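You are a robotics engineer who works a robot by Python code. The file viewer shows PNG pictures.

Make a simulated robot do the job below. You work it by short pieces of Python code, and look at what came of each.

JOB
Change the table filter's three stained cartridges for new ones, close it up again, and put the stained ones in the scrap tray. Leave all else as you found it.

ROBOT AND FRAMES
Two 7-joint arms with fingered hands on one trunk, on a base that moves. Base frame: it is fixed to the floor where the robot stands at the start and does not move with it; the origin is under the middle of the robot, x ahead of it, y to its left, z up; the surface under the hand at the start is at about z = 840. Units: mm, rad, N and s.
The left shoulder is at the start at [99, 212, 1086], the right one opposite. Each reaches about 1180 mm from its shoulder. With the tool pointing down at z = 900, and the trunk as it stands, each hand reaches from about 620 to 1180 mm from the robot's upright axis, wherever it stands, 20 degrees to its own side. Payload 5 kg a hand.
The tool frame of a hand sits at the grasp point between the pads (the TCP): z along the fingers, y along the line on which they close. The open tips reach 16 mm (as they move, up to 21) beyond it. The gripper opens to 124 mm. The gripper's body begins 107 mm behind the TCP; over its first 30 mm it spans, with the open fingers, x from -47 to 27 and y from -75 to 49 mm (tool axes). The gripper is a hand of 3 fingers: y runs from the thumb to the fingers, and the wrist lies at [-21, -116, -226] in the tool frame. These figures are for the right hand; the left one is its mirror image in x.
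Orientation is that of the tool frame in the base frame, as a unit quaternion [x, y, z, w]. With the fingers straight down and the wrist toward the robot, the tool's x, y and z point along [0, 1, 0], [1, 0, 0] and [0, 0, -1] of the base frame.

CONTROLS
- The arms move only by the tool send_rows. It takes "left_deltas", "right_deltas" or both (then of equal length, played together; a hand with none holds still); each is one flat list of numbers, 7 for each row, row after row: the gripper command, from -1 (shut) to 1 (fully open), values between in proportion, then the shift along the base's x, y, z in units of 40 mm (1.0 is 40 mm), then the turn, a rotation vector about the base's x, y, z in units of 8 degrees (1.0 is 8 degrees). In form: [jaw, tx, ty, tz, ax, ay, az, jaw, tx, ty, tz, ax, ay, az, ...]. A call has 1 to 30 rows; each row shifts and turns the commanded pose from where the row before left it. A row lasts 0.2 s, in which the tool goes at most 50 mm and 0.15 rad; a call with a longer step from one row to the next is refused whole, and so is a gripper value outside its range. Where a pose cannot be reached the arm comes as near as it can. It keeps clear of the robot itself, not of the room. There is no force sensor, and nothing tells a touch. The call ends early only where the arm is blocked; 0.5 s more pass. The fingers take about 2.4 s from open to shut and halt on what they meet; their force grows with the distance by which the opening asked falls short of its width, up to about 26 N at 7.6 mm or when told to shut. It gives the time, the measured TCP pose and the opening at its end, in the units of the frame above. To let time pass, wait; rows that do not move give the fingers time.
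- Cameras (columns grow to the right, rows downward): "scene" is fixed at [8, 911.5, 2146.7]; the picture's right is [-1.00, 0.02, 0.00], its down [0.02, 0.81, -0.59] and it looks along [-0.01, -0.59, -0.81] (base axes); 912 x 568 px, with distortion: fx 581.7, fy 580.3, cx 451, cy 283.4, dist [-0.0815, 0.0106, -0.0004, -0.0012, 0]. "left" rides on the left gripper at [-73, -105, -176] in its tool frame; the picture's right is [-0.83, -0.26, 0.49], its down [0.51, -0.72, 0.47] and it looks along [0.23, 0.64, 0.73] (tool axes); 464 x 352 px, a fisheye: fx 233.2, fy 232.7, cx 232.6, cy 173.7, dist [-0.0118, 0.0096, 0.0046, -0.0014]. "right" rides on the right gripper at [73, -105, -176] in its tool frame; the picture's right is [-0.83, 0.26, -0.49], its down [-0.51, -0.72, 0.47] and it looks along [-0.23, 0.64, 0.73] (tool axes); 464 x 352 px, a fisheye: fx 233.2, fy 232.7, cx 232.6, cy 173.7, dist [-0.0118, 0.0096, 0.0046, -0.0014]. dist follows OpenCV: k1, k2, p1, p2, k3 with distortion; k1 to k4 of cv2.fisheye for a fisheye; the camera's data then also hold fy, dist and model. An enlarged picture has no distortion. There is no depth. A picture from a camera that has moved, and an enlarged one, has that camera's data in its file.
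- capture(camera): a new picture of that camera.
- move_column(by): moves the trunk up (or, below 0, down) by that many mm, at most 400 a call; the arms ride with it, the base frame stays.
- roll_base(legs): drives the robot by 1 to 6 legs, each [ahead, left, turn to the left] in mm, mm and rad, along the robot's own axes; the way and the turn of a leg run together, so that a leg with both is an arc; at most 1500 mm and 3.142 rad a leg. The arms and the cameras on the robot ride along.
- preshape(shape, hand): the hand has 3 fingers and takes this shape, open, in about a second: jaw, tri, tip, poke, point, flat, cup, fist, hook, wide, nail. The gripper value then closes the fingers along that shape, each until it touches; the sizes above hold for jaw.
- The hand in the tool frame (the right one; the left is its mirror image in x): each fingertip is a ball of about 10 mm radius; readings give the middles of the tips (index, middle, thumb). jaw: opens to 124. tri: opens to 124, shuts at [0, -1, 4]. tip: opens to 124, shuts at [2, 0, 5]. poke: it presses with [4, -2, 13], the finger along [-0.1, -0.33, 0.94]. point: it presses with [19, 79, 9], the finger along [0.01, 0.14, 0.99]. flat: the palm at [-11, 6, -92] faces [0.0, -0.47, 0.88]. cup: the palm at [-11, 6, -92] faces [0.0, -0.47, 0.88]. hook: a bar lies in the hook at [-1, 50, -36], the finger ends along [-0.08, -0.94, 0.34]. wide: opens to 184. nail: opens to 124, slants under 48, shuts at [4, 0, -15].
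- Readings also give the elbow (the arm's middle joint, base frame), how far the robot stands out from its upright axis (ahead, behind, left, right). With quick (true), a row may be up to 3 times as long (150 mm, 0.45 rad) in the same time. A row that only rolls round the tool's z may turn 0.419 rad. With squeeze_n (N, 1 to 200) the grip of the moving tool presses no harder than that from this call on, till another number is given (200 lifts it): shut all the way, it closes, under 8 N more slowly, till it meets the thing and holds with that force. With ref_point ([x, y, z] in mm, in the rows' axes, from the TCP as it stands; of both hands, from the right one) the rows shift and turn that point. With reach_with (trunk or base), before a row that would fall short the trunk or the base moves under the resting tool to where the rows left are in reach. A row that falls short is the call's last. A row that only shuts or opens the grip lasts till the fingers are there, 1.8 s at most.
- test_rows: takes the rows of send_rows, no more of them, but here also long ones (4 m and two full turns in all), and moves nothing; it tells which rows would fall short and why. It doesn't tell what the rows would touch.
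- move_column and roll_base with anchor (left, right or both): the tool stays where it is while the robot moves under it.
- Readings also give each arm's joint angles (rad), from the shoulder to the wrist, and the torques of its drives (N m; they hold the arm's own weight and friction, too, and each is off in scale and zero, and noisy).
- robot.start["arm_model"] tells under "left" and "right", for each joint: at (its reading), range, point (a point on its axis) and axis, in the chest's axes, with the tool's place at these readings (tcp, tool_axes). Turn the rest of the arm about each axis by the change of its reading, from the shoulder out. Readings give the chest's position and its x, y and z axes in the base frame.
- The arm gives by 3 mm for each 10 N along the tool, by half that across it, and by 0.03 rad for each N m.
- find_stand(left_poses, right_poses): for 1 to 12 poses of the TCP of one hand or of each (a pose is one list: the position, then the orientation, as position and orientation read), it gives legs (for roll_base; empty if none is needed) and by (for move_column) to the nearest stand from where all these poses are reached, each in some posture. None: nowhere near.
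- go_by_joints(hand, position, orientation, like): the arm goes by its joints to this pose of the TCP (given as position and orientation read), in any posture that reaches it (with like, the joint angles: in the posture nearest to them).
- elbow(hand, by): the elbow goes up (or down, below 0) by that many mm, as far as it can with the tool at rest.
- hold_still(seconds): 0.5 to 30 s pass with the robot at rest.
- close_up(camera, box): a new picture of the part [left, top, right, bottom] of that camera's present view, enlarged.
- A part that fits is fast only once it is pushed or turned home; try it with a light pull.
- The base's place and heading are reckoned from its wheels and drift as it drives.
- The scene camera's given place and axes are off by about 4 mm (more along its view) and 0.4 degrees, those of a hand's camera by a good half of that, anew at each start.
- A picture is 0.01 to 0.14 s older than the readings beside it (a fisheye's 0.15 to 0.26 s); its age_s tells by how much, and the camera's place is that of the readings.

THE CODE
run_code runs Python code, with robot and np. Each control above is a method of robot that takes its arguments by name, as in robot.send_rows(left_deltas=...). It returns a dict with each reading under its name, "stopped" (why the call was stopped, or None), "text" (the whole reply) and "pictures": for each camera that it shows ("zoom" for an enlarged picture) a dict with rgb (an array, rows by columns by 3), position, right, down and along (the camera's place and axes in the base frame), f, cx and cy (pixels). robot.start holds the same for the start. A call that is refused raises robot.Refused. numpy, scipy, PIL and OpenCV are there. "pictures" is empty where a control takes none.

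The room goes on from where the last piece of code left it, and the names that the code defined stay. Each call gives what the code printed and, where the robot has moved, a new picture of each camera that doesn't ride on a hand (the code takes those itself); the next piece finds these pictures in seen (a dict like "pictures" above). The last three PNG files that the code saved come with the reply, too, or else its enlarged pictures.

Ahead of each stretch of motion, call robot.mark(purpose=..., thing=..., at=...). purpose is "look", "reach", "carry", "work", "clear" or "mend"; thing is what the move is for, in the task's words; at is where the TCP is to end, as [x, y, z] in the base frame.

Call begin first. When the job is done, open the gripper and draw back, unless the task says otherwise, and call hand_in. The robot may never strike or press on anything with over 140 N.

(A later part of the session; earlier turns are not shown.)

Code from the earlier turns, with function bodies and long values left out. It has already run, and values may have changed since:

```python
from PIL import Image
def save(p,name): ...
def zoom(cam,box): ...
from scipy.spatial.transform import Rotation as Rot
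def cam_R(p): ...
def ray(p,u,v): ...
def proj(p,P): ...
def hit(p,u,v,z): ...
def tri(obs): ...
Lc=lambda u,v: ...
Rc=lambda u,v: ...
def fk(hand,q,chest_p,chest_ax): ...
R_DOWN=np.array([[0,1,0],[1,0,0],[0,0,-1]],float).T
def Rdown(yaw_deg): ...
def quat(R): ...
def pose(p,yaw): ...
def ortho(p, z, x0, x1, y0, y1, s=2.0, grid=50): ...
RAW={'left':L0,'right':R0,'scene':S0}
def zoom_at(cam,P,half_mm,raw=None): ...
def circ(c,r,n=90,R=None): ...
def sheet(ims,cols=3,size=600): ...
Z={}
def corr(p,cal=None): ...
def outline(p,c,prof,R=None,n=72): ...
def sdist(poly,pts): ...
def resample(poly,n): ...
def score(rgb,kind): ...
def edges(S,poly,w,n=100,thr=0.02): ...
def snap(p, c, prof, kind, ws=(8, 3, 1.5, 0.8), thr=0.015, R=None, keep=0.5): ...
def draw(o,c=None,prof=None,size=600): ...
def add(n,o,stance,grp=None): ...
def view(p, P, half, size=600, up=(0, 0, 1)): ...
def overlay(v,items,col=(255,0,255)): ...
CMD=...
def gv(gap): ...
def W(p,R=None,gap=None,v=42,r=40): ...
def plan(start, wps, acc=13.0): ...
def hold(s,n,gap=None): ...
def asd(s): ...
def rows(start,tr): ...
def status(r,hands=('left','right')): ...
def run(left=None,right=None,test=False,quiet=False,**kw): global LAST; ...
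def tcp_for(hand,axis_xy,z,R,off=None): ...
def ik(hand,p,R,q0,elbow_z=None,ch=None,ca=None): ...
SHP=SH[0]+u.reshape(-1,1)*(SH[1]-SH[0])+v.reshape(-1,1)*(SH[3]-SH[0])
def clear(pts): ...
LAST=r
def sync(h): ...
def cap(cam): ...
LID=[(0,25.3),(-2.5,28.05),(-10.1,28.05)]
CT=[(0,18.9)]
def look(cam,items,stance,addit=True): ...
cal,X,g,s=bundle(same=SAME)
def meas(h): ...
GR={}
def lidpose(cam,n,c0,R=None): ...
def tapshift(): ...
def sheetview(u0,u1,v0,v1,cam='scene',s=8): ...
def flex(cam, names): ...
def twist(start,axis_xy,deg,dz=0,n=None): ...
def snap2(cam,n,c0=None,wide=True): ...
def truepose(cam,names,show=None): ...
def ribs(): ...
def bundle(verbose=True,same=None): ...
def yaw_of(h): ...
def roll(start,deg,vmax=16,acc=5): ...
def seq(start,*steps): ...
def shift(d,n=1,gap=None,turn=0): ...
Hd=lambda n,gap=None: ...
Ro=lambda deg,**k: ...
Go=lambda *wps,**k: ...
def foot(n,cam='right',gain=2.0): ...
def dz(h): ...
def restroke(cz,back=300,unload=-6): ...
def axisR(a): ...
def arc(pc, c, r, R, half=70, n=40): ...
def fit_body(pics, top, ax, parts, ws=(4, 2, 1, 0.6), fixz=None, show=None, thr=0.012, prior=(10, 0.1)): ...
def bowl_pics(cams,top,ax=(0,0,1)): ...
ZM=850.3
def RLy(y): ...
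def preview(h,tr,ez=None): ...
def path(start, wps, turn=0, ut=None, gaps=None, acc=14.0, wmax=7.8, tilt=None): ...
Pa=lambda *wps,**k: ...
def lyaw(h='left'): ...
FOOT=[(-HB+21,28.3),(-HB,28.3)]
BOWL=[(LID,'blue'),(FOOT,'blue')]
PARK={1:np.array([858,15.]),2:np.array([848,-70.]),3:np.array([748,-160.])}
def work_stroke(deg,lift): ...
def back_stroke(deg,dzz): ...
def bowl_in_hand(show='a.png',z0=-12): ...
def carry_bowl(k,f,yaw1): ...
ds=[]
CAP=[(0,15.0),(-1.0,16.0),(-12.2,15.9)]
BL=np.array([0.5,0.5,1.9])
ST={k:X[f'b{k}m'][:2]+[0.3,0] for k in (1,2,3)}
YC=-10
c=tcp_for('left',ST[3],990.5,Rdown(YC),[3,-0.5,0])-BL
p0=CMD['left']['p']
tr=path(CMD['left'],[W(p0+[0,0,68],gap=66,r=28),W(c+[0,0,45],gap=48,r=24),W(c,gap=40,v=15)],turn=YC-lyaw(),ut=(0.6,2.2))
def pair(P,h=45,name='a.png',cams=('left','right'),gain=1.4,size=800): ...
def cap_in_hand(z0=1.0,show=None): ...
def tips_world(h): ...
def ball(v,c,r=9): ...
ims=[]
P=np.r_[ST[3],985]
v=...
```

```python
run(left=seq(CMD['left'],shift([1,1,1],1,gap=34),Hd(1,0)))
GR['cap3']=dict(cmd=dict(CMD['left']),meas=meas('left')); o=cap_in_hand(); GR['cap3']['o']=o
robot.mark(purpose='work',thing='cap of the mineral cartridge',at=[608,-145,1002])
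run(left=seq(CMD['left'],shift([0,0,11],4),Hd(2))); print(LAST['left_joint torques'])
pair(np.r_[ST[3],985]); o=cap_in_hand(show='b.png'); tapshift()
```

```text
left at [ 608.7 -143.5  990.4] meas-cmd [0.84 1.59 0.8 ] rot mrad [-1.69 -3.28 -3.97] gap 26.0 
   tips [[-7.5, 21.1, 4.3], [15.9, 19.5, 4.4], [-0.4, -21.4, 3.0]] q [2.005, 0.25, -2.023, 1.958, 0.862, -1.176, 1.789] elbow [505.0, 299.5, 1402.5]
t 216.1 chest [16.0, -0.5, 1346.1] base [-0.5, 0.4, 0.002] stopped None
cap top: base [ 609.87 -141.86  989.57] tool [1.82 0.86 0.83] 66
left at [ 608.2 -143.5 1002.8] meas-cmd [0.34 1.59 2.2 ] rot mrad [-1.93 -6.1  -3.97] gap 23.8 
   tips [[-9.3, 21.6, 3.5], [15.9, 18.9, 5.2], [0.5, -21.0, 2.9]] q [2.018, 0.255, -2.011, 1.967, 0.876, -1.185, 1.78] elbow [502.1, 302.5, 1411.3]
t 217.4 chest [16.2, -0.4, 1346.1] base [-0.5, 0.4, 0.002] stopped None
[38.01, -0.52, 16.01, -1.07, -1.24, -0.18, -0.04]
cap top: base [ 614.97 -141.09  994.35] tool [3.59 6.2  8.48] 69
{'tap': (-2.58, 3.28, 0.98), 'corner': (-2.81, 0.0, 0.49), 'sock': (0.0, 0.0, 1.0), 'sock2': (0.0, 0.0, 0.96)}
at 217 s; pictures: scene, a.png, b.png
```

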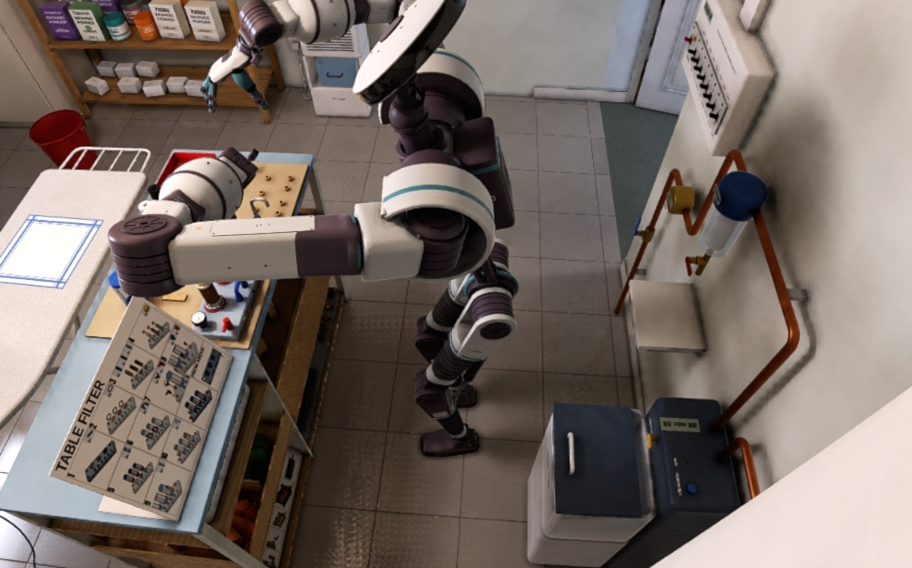

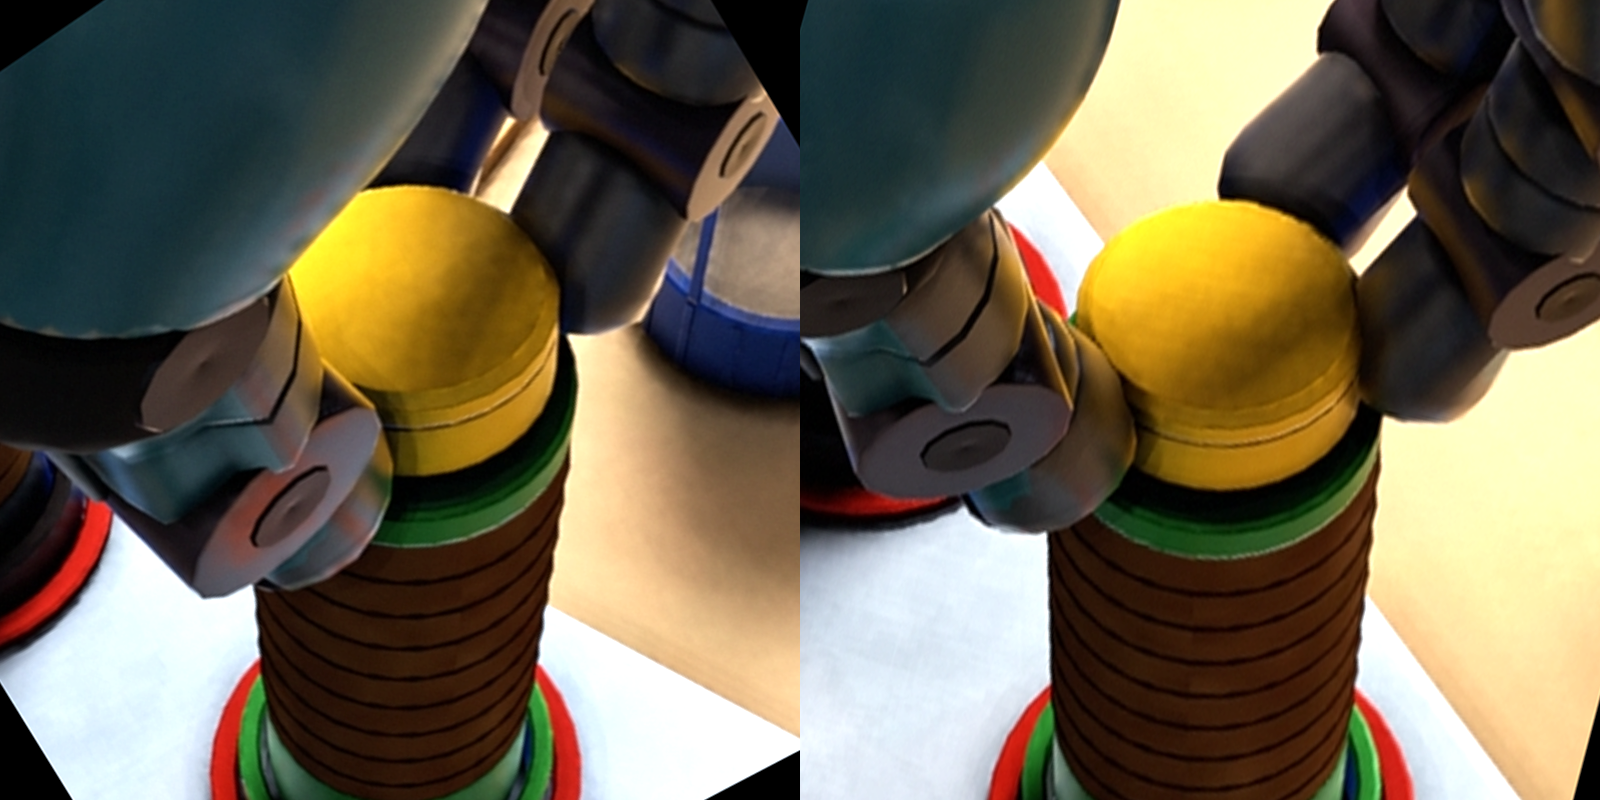

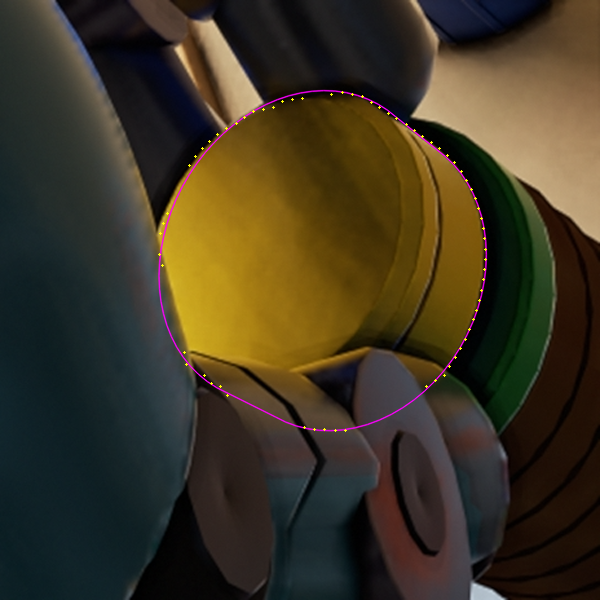

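```python
def topview(P,h,cam,gain=1.5,size=900,items=(),name=None):
    zz=zoom_at(cam,P,h*1.15,corr(RAW[cam])); v=view(zz,P,h,size); v['rgb']=np.clip(v['rgb']*gain,0,255).astype(np.uint8); return v
pics=[zoom_at(c,np.r_[ST[3],995],28,corr(RAW[c])) for c in ['left','right']]
top,ax=fit_body(pics,np.r_[ST[3]+[1,0],1002],[0,0,1],[(CAP,'yellow')],ws=(3,2,1,0.6),show='b.png',prior=(10,0.5)); print('cap',top,np.degrees(ax[:2]))
ims=[]
for cam in ['left','right']:
    v=topview(np.r_[ST[3],945],70,cam)
    ims.append(overlay(v,[circ(np.r_[ST[3],977.5+8],19),circ(np.r_[ST[3],893],24),circ(np.r_[ST[3],881],28.5)]))
sheet(ims,2,900).save('a.png')
```

```text
cap [ 610.49 -142.32 1000.09] [0.42 2.72]
at 217 s; pictures: b.png, a.png
```

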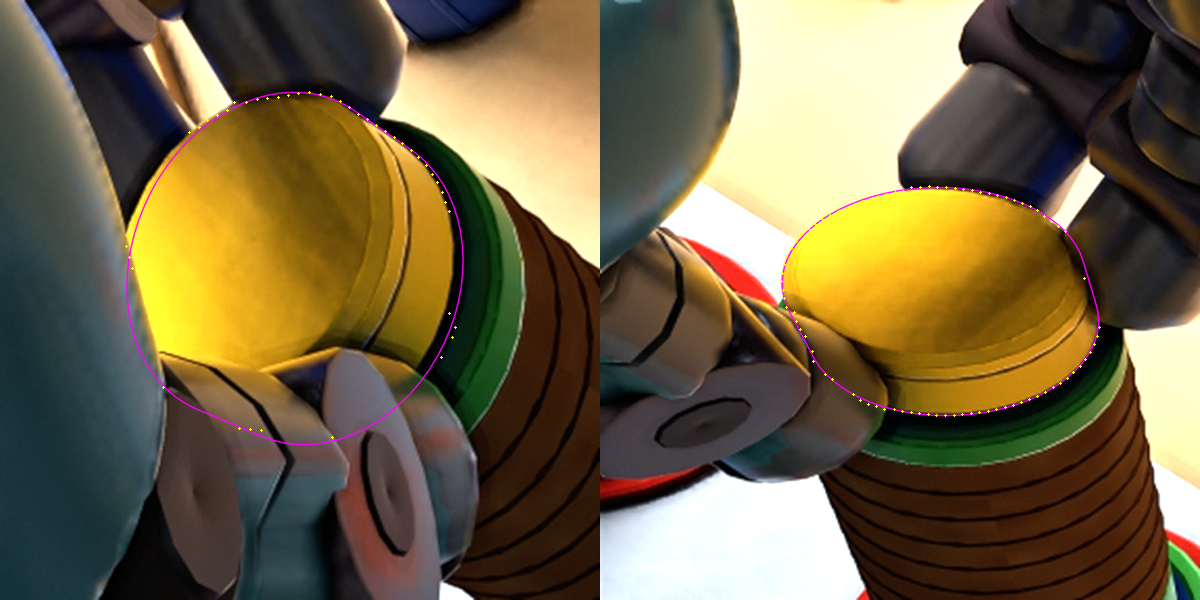

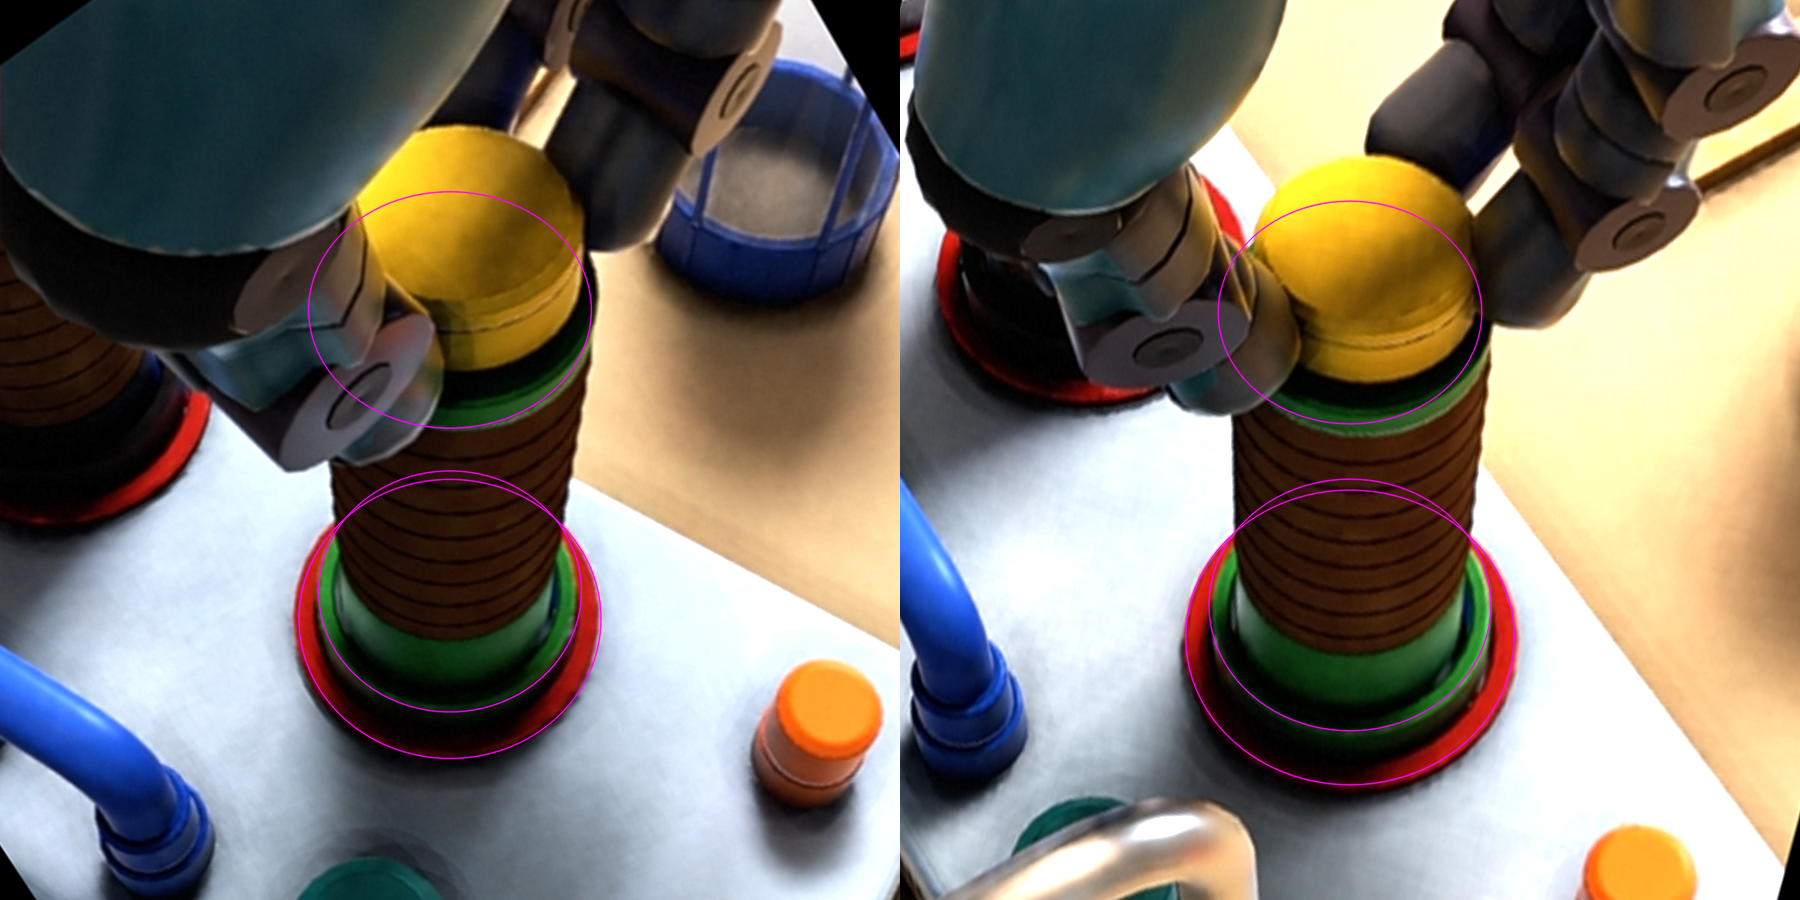

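```python
def about(C,rv,d=(0,0,0),n=2,gap=None):
    def f(s):
        out=[]
        for i in range(1,n+1):
            Rr=Rot.from_rotvec(np.array(rv,float)*i/n).as_matrix(); Cc=s['p']+np.array(C,float)
            out.append((Cc+Rr@(s['p']-Cc)+np.array(d,float)*i/n,Rr@s['R'],s['gap'] if gap is None else gap))
        return out
    return f
robot.mark(purpose='mend',thing='cap of the mineral cartridge',at=[606,-144,1005])
run(left=seq(CMD['left'],about([1,3,-10],[0.040,-0.064,0],[-2,0,-7],3),Hd(1),shift([0,0,10],4),Hd(2)),squeeze_n=8); print(LAST['left_joint torques'])
pair(np.r_[ST[3],985]); 
sheet([topview(np.r_[ST[3],945],70,c)['rgb'] for c in ['left','right']],2,800).save('b.png')
```

```text
left at [ 606.7 -145.3 1004.9] meas-cmd [1.47 0.19 1.51] rot mrad [-2.85 -0.71 -6.93] gap 24.0 
   tips [[-9.3, 21.6, 3.5], [15.9, 18.9, 5.2], [0.5, -23.9, 2.3]] q [2.032, 0.223, -2.028, 1.984, 0.833, -1.244, 1.815] elbow [500.1, 284.6, 1421.3]
t 219.7 chest [15.8, -0.6, 1346.6] base [-0.5, 0.4, 0.002] stopped None
[37.65, 0.83, 14.83, -2.08, -1.41, -0.52, -0.18]
at 220 s; pictures: scene, a.png, b.png
```

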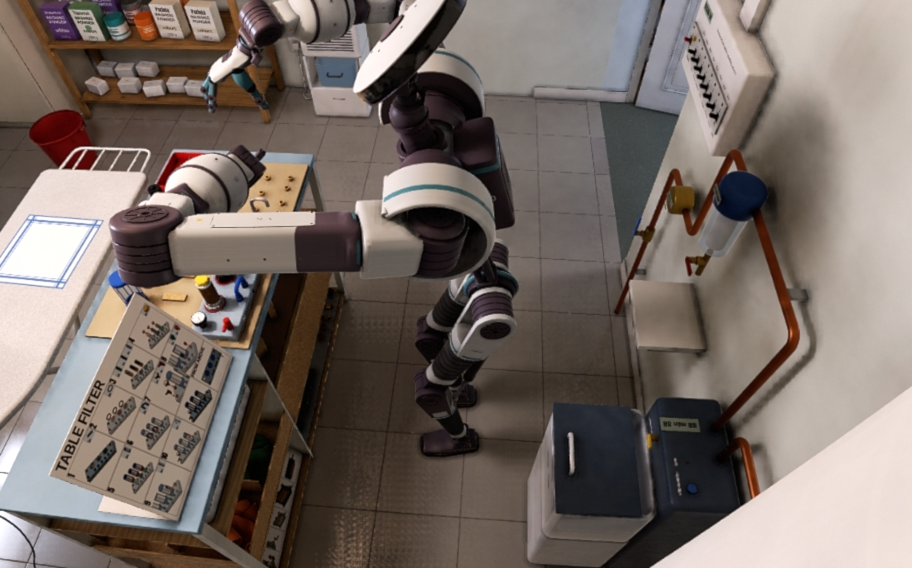

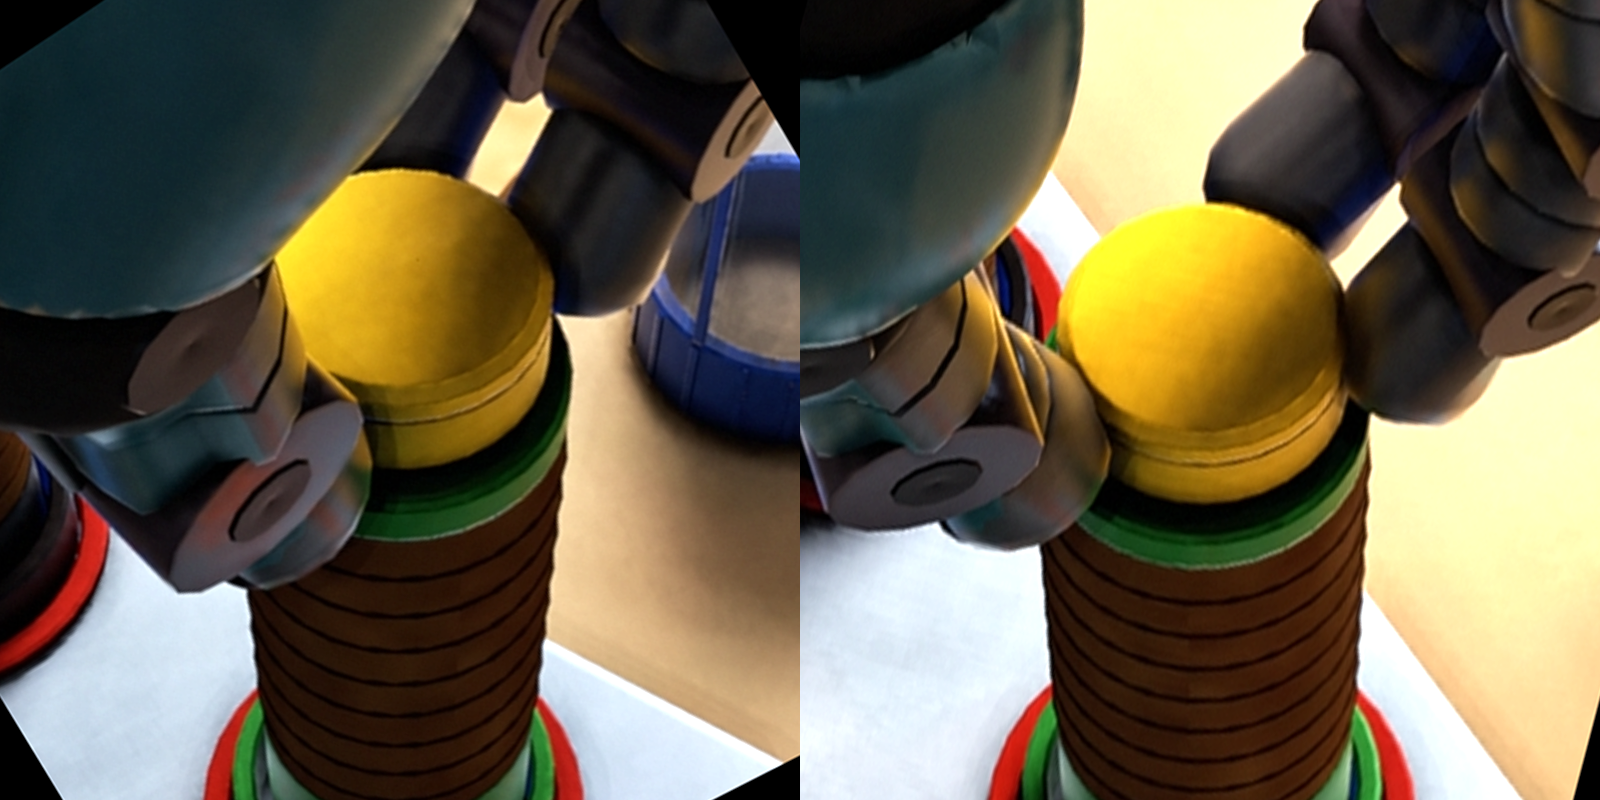

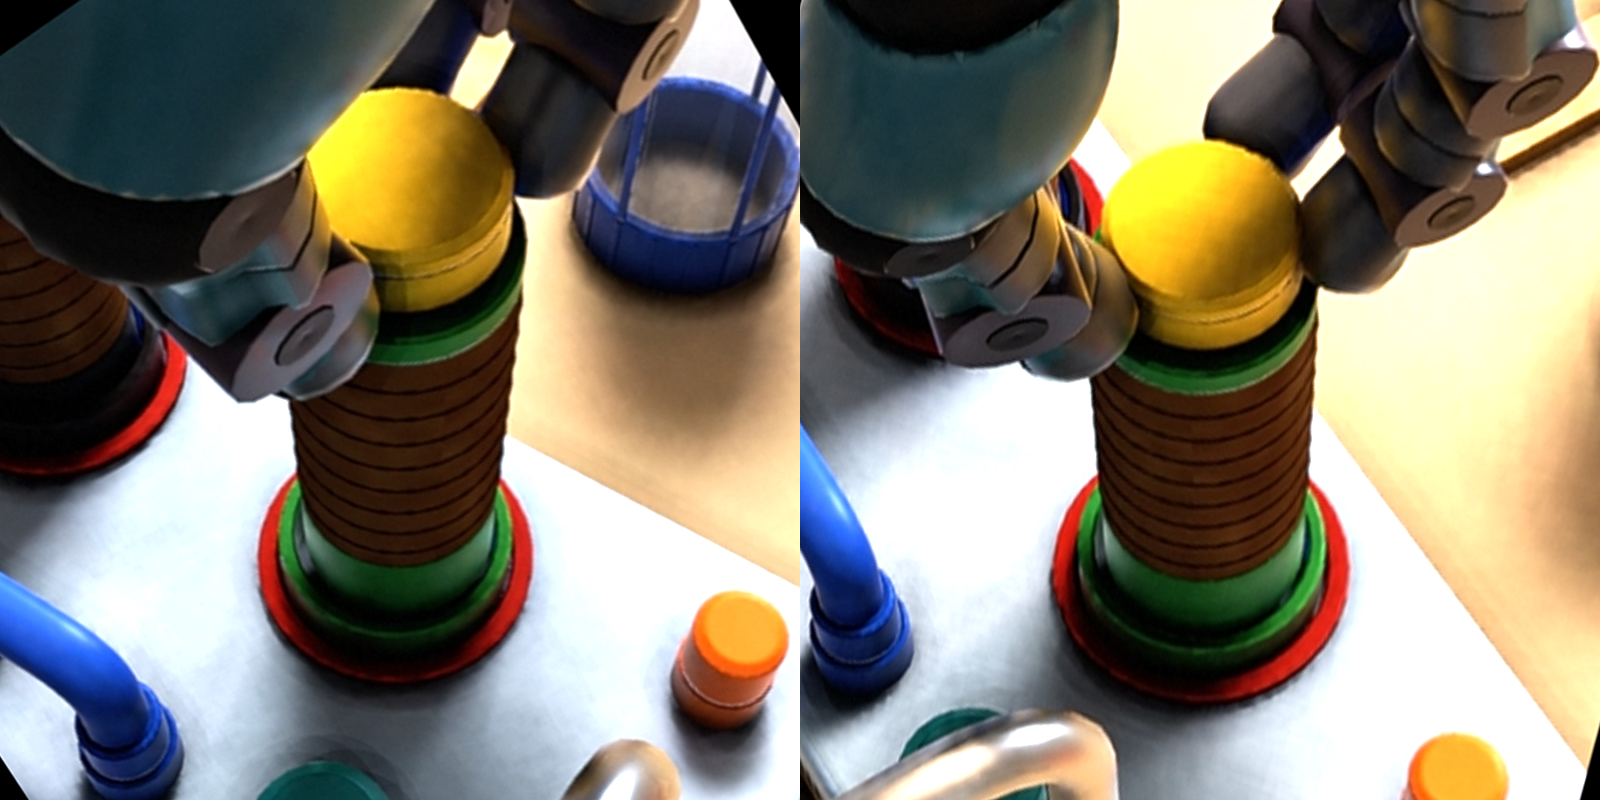

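```python
robot.mark(purpose='mend',thing='cap of the mineral cartridge',at=[601,-145,1007])
run(left=seq(CMD['left'],shift([0,0,-8],2),about([0,0,-112],[0,-0.052,0],n=2),shift([-0.5,0,10],4),Hd(2)),squeeze_n=16); print(LAST['left_joint torques'])
pair(np.r_[ST[3],985]); 
sheet([topview(np.r_[ST[3],945],70,c)['rgb'] for c in ['left','right']],2,800).save('b.png')
```

```text
left at [ 600.6 -144.2 1007.2] meas-cmd [1.69 1.29 1.96] rot mrad [-1.29  2.77 -5.33] gap 22.7 
   tips [[-8.3, 21.0, 5.6], [16.2, 17.7, 5.1], [0.0, -23.1, 3.0]] q [2.042, 0.216, -2.039, 2.019, 0.78, -1.283, 1.866] elbow [504.9, 283.8, 1416.4]
t 221.9 chest [16.5, -1.0, 1344.9] base [-0.5, 0.4, 0.002] stopped None
[35.83, 0.04, 15.5, -1.17, -1.48, -0.59, -0.11]
at 222 s; pictures: scene, a.png, b.png
```

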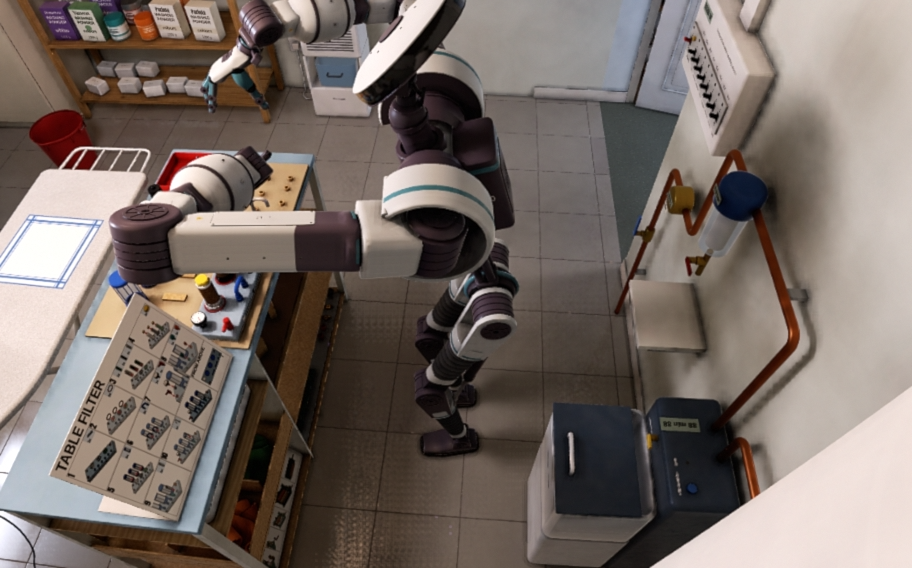

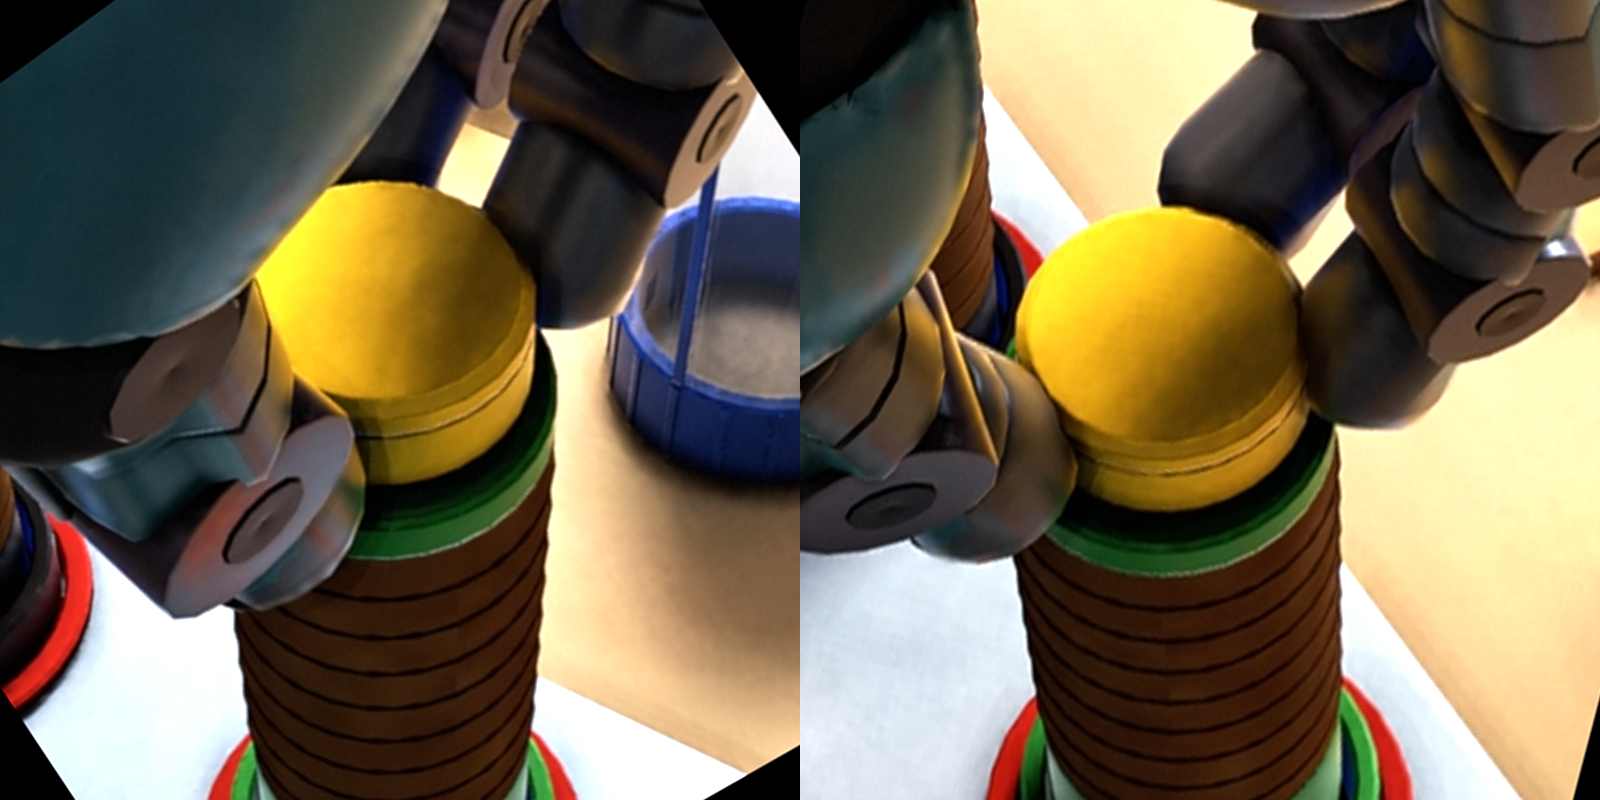

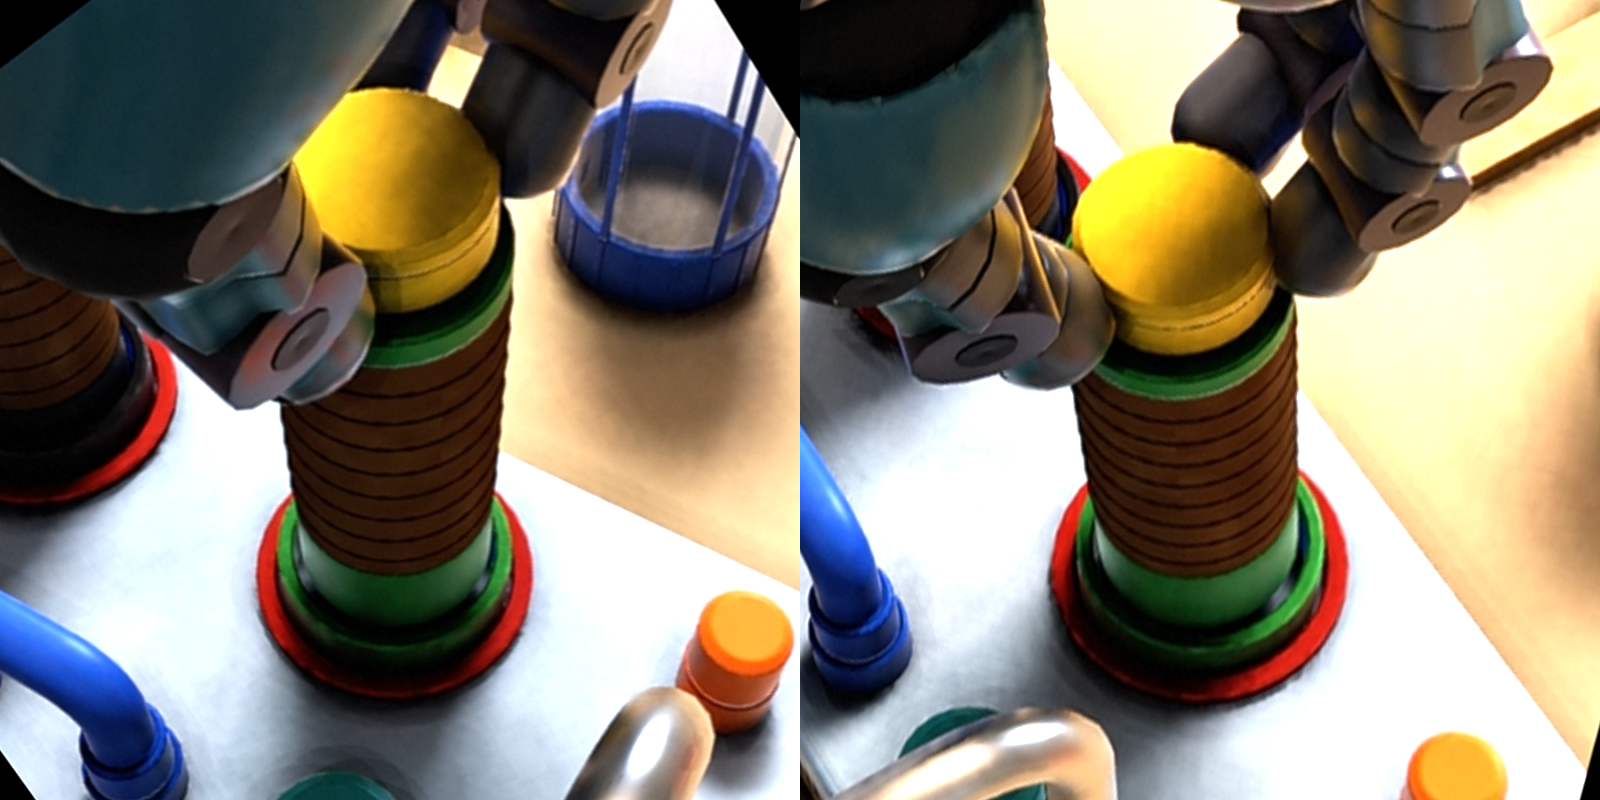

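```python
sync('right'); CMD['right']['p']=np.array([564.2,-402.8,1183.5]); CMD['right']['R']=Rdown(0)
def Rside(theta,az=45):
    t,a=np.radians(theta),np.radians(az); z=np.array([np.sin(t)*np.cos(a),np.sin(t)*np.sin(a),-np.cos(t)]); y=np.array([np.sin(a),-np.cos(a),0])
    return np.array([np.cross(y,z),y,z]).T
def rv_to(R0,R1): return Rot.from_matrix(R1@R0.T).as_rotvec()
RS=Rside(65)
SPOT={3:np.array([812,-268.]),2:np.array([766,-314.]),1:np.array([720,-360.])}
CH=np.array(LAST['chest position']); CA=np.array(LAST['chest axes'])
for k in (3,2,1):
    g=np.r_[SPOT[k],912]; pre=g-RS[:,2]*85
    trR=path(CMD['right'],[W(pre+[-10,-10,70],r=40),W(pre,gap=66,r=30),W(g,gap=60,v=20)],tilt=rv_to(CMD['right']['R'],RS),ut=(0,1.5))
    trL=path(CMD['left'],[W(CMD['left']['p']+[6,0,40],r=20),W([690,-255,1045],r=40),W(np.r_[SPOT[k],1030],r=25),W(np.r_[SPOT[k],967],v=15)],turn=-35,tilt=[0,0.052,0])
    q=np.array(LAST['right_joint angles'])
    for p,R,gp in trR: q,pts,e=ik('right',p,R,q)
    print(k,'q',q,'elbow',pts[3].round(),'wrist',pts[5].round(),e)
    run(left=trL,right=hold(CMD['right'],6)+trR,test=True)
```

```text
3 q [ 0.45  0.43 -0.15  1.71 -2.86  0.59 -1.66] elbow [ 148. -408.  916.] wrist [ 579. -337.  988.] 5.970706465871442e-05
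24 rows: every row is in reach
left fingertips at the last pose, as now bent (base frame): [[823.0, -288.0, 965.0], [837.0, -269.0, 966.0], [797.0, -251.0, 964.0]]
right fingertips at the last pose, as now bent (base frame): [[868.0, -313.0, 920.0], [861.0, -321.0, 897.0], [762.0, -216.0, 913.0]]
2 q [ 0.35  0.61 -0.18  1.79 -2.86  0.53 -1.48] elbow [ 103. -483.  949.] wrist [ 533. -383.  988.] 3.6777777167784104e-05
24 rows: every row is in reach
left fingertips at the last pose, as now bent (base frame): [[777.0, -334.0, 965.0], [791.0, -315.0, 966.0], [751.0, -297.0, 964.0]]
right fingertips at the last pose, as now bent (base frame): [[822.0, -359.0, 920.0], [816.0, -367.0, 897.0], [717.0, -262.0, 913.0]]
1 q [ 0.23  0.76 -0.15  1.85 -2.86  0.46 -1.36] elbow [  58. -537.  987.] wrist [ 487. -429.  988.] 2.7621003412284807e-05
24 rows: every row is in reach
left fingertips at the last pose, as now bent (base frame): [[731.0, -380.0, 965.0], [745.0, -361.0, 965.0], [705.0, -343.0, 964.0]]
right fingertips at the last pose, as now bent (base frame): [[776.0, -405.0, 921.0], [770.0, -413.0, 897.0], [671.0, -308.0, 913.0]]
at 222 s; pictures: scene
```

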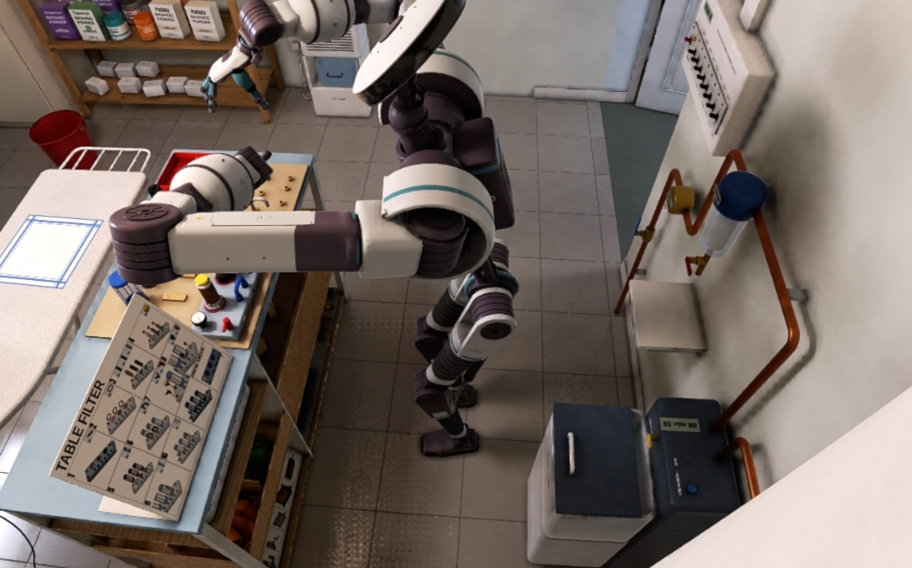

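```python
a,b=corr(Z['s3','right',0]),corr(Z['s3','scene',0])
print('post top',tri([(a,(960-760)*464/380,(651-380)*464/380),(b,(1402-1140)*912/380,(432-380)*912/380)]))
for az in (30,45,60):
  for th in (55,65):
    R=Rside(th,az); trR=path(CMD['right'],[W(np.r_[790,-290,912])],tilt=rv_to(CMD['right']['R'],R))
    q=np.array(LAST['right_joint angles'])
    for p,R,gp in trR: q,pts,e=ik('right',p,R,q)
    print(az,th,'q',q,'elbow',pts[3].round(),'wrist',pts[5].round(),round(e,2))
```

```text
post top (array([ 633.9 , -496.55,  910.15]), [0.55, 0.55])
30 55 q [ 2.07  0.66 -2.57  1.83 -2.86  1.04  0.27] elbow [ 421. -492. 1397.] wrist [ 587. -258. 1060.] 15.94
30 65 q [ 0.56 -0.4   0.62  1.8  -2.86  0.75 -2.65] elbow [191. -45. 918.] wrist [ 545. -305.  980.] 3.66
45 55 q [ 0.45  0.49 -0.15  1.78 -2.86  0.79 -1.7 ] elbow [ 145. -432.  927.] wrist [ 569. -347. 1024.] 0.0
45 65 q [ 0.41  0.52 -0.17  1.75 -2.86  0.56 -1.56] elbow [ 127. -447.  931.] wrist [ 557. -359.  988.] 0.0
60 55 q [ 0.61  0.84 -0.51  1.69 -2.47  0.51 -1.73] elbow [ 176. -558. 1037.] wrist [ 591. -403. 1024.] 0.0
60 65 q [ 0.57  0.83 -0.5   1.64 -2.36  0.31 -1.76] elbow [ 164. -555. 1028.] wrist [ 583. -417.  988.] 0.0
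at 222 s; pictures: none, as the robot has not moved
```

```python
def hand_spheres(h,p,R,gap):
    g=max(gap,24)/2+10; sx=1 if h=='right' else -1; S=[]
    for x in (9,-16):
        S+=[(x,g,4.5,10),(x,g+7,-14,11),(x,g*0.6+32,-38,12),(x,g*0.3+34,-62,13),(x,36,-85,16)]
    S+=[(0,-g,3.5,11),(0,-g-6,-14,13),(3,-g*0.7-20,-40,15),(4,-g*0.3-32,-70,25),(0,-30,-100,32),(-6,10,-112,34),(-10,-30,-130,40),(-15,-65,-165,48),(-21,-116,-226,68),(73,-105,-176,24),(45,-85,-170,18)]
    S=np.array(S,float); S[:,0]*=sx; return p+S[:,:3]@R.T,S[:,3]
OBST={'tap':[(531,-210,z,12) for z in range(890,1025,12)]+[(x,-207,1020,7) for x in (520,505,492)],'post':[(634,-497,z,11) for z in range(860,905,10)],'orange':[(614,-209,897,9)],
      'sheet':[tuple(q)+(3,) for q in SHP[::1] if q[1]<330],'gauge':[(642,106,908,20)]}
def cyl(xy,z0,z1,r): 
    out=[]
    for z in np.linspace(z0+r/2,z1-r/3,6):
        out+=[(xy[0]+2*r/3*np.cos(a),xy[1]+2*r/3*np.sin(a),z,r/3) for a in np.arange(0,6.28,0.524)]
    return out
def set_ob(name,val):
    if val is None: OBST.pop(name,None)
    else: OBST[name]=val
for k in (1,2,3): set_ob(f'bowl{k}',cyl(PARK[k],850,976,28.5)); set_ob(f'st{k}',cyl(ST[k],880,990,19))
for n in 'gwk': set_ob(n,cyl(X[n][:2],850,956,19))
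TRAY=np.array([(768.5,-400),(757,-557),(901,-571),(917,-415)],float)
set_ob('tray',[tuple(TRAY[i]+(TRAY[(i+1)%4]-TRAY[i])*t)+(887,3) for i in range(4) for t in np.linspace(0,1,20)])
def check(left=None,right=None,skip=(),held=None):
    tr={'left':list(left or hold(CMD['left'],1)),'right':list(right or hold(CMD['right'],1))}; n=max(map(len,tr.values()))
    for h in tr: tr[h]+=hold(tr[h][-1],n-len(tr[h]))
    best={}
    def upd(k,v,i):
        if k not in best or v<best[k][0]: best[k]=(round(float(v)),i)
    for i in range(n):
        S={h:hand_spheres(h,*tr[h][i]) for h in tr}
        D=np.linalg.norm(S['left'][0][:,None]-S['right'][0][None],axis=2)-S['left'][1][:,None]-S['right'][1][None]; upd('hands',D.min(),i)
        for h,mv in (('left',left),('right',right)):
            if not mv: continue
            C,r=S[h]; grp=[(h,C,r)]
            if held and h in held:
                z0,z1,rr=held[h]; p,R,_=tr[h][i]; Q=np.array(cyl((0,0),z0-rr/6,z1,rr)); grp.append((h+' load',p+Q[:,:3]@R.T,Q[:,3]))
            for nm,C,r in grp:
                for k,o in OBST.items():
                    if k in skip: continue
                    o=np.array(o,float); upd((nm,k),(np.linalg.norm(C[:,None]-o[None,:,:3],axis=2)-r[:,None]-o[None,:,3]).min(),i)
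    print(n,'rows; close:',{k:v for k,v in sorted(best.items(),key=lambda kv:kv[1][0]) if v[0]<45 or k=='hands'})
RS=Rside(65,60); SPOT={3:np.array([790,-250.]),2:np.array([759,-304.]),1:np.array([728,-358.])}
g=np.r_[SPOT[3],910]; pre=g-RS[:,2]*70
trR=path(CMD['right'],[W([690,-400,1040],gap=90,r=70),W(pre,gap=64,v=35)],tilt=rv_to(CMD['right']['R'],RS),ut=(0,1.85))
s0=about([0,0,-120],[0,0.052,0],[0,0,4],3)(CMD['left']); c=s0[-1][0]
trL=hold(CMD['left'],2)+s0+path(asd(s0[-1]),[W(c+[0,0,42],v=12,r=18),W([690,-250,1048],r=45,v=25),W(np.r_[SPOT[3],1035],r=30,v=25),W(np.r_[SPOT[3],976],v=18)],turn=-20,ut=(1,3.3),acc=8)
check(trL,trR,skip=['st3'],held={'left':(18,117,19)})
trR2=trR+path(asd(trR[-1]),[W(g,v=15)]); check(trL+[(trL[-1][0]-[0,0,10],trL[-1][1],0)],hold(CMD['right'],20)+trR2,skip=['st3'])
print(len(trL),len(trR)); run(left=trL,right=trR,test=True)
```

```text
23 rows; close: {('left load', 'orange'): (36, 11), 'hands': (37, 22), ('left', 'bowl3'): (41, 22), ('left load', 'bowl3'): (41, 16)}
39 rows; close: {'hands': (20, 35), ('right', 'w'): (24, 38), ('right', 'bowl3'): (27, 38), ('right', 'k'): (32, 38), ('left', 'bowl3'): (38, 23), ('left', 'w'): (43, 38)}
23 13
23 rows: every row is in reach
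left fingertips at the last pose, as now bent (base frame): [[806.0, -267.0, 974.0], [815.0, -245.0, 975.0], [772.0, -238.0, 973.0]]
right fingertips at the last pose, as now bent (base frame): [[824.0, -334.0, 948.0], [820.0, -343.0, 925.0], [697.0, -267.0, 941.0]]
at 222 s; pictures: scene
```

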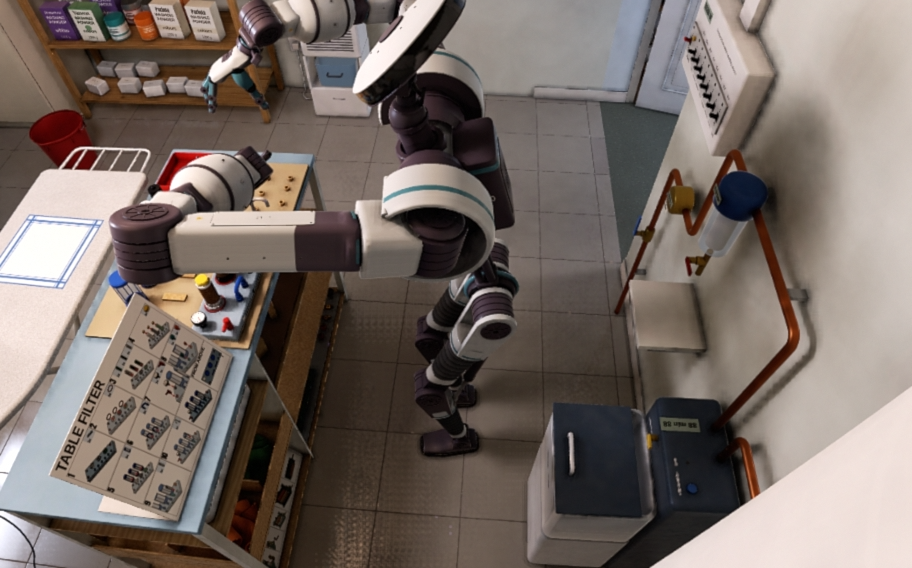

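```python
import inspect
print(LID,FOOT,BOWL,CAP,CT)
print(list(OBST)); print({k:np.round(v,1) for k,v in X.items()})
for t in trL: print(t[0].round(1), Rot.from_matrix(t[1]@R_DOWN.T).as_rotvec().round(3), t[2])
for t in trR: print(t[0].round(1), t[1][:,2].round(2), t[2])
```

```text
[(0, 25.3), (-2.5, 28.05), (-10.1, 28.05)] [(-104.0, 28.3), (-125.0, 28.3)] [([(0, 25.3), (-2.5, 28.05), (-10.1, 28.05)], 'blue'), ([(-104.0, 28.3), (-125.0, 28.3)], 'blue')] [(0, 15.0), (-1.0, 16.0), (-12.2, 15.9)] [(0, 18.9)]
['tap', 'post', 'orange', 'sheet', 'gauge', 'bowl1', 'st1', 'bowl2', 'st2', 'bowl3', 'st3', 'g', 'w', 'k', 'tray']
{'b1': array([ 623.4,   32.2, 1008. ]), 'b2': array([ 614.5,  -57.3, 1008. ]), 'b3': array([ 605.6, -146.9, 1008. ]), 'g': array([ 890.1, -200.4,  948.2]), 'gauge': array([640.2, 101. , 919.5]), 'k': array([ 876.2, -339.8,  948.2]), 's1': array([ 664. , -348.7,  860.3]), 's2': array([ 657.2, -418.2,  860.4]), 's3': array([ 679.2, -500.8,  860.4]), 's4': array([ 516.9, -311.4,  860.4]), 's5': array([ 501.7, -465.5,  860.4]), 's6': array([ 583.6, -401. ,  860.5]), 'w': array([ 883.2, -270. ,  948.2]), 'b1m': array([ 624.7,   36.5, 1008. ]), 'b2m': array([ 615.9,  -53. , 1008. ]), 'b3m': array([ 607.1, -142.5, 1008. ]), 'gaugem': array([641.8, 105.6, 919.5])}
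[ 598.9 -145.5 1005.2] [ 0.05 -0.11 -0.17] 0
[ 598.9 -145.5 1005.2] [ 0.05 -0.11 -0.17] 0
[ 601.  -145.5 1006.6] [ 0.05 -0.09 -0.17] 0
[ 603.1 -145.5 1007.8] [ 0.05 -0.08 -0.17] 0
[ 605.1 -145.5 1009.1] [ 0.04 -0.06 -0.17] 0
[ 605.1 -145.5 1013. ] [ 0.04 -0.06 -0.17] 0.0
[ 605.1 -145.5 1024. ] [ 0.04 -0.06 -0.17] 0.0
[ 605.2 -145.6 1035.9] [ 0.04 -0.06 -0.17] 0.0
[ 608.  -149.1 1046.6] [ 0.04 -0.06 -0.17] 0.0
[ 616.  -158.8 1050.7] [ 0.04 -0.06 -0.18] 0.0
[ 629.3 -175.2 1050.2] [ 0.04 -0.06 -0.21] 0.0
[ 645.  -194.5 1049.6] [ 0.04 -0.06 -0.25] 0.0
[ 660.6 -213.8 1049.1] [ 0.04 -0.06 -0.29] 0.0
[ 678.2 -231.4 1048.1] [ 0.04 -0.06 -0.33] 0.0
[ 699.7 -243.7 1046.3] [ 0.04 -0.06 -0.37] 0.0
[ 723.7 -249.4 1043.6] [ 0.04 -0.06 -0.41] 0.0
[ 748.3 -250.  1040.4] [ 0.04 -0.07 -0.46] 0.0
[ 771.  -250.  1036.3] [ 0.04 -0.07 -0.49] 0.0
[ 784.4 -250.  1026.1] [ 0.04 -0.07 -0.52] 0.0
[ 789.8 -250.  1009.5] [ 0.04 -0.07 -0.52] 0.0
[ 790.  -250.   991.9] [ 0.04 -0.07 -0.52] 0.0
[ 790. -250.  980.] [ 0.04 -0.07 -0.52] 0.0
[ 790. -250.  976.] [ 0.04 -0.07 -0.52] 0.0
[ 568.8 -402.7 1178.3] [ 0.    0.01 -1.  ] 122.76601434684059
[ 582.5 -402.4 1162.7] [ 0.02  0.05 -1.  ] 119.06499025128574
[ 602.9 -401.9 1139.3] [ 0.05  0.17 -0.98] 113.53534362100066
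[ 623.7 -401.5 1115.6] [ 0.09  0.28 -0.95] 107.91270597825554
[ 644.5 -401.  1091.9] [ 0.14  0.39 -0.91] 102.28977601057872
[ 664.9 -398.2 1068. ] [ 0.19  0.49 -0.85] 96.37401788635987
[ 684.2 -390.6 1044.3] [ 0.25  0.58 -0.78] 89.9743652446117
[ 701.9 -378.2 1021.2] [ 0.3   0.65 -0.7 ] 84.80558028690665
[ 717.5 -361.5  999.5] [ 0.36  0.71 -0.6 ] 79.50420769066845
[ 731.5 -342.2  978.9] [ 0.41  0.76 -0.5 ] 74.18148269814989
[ 746.  -322.   957.6] [ 0.45  0.78 -0.43] 68.6705333262513
[ 755.2 -309.2  944.1] [ 0.45  0.78 -0.42] 65.1678472995635
[ 758.3 -304.9  939.6] [ 0.45  0.78 -0.42] 64.0
at 222 s; pictures: none, as the robot has not moved
```

```python
for c in ['scene','left','right']: cap(c)
z=zoom_at('scene',[720,-230,900],330,corr(RAW['scene']))
im=overlay(corr(z),[circ(np.r_[SPOT[k],ZM],19) for k in SPOT])
Image.fromarray(im).save('a.png')
sheet([RAW['left']['rgb'],RAW['right']['rgb']],2,800).save('b.png')
check(left=trL,right=trR,skip=('st3',),held={'left':(0,117,19)})
```

```text
23 rows; close: {('left load', 'orange'): (36, 11), 'hands': (37, 22), ('left', 'bowl3'): (41, 22), ('left load', 'bowl3'): (41, 16)}
at 222 s; pictures: a.png, b.png
```

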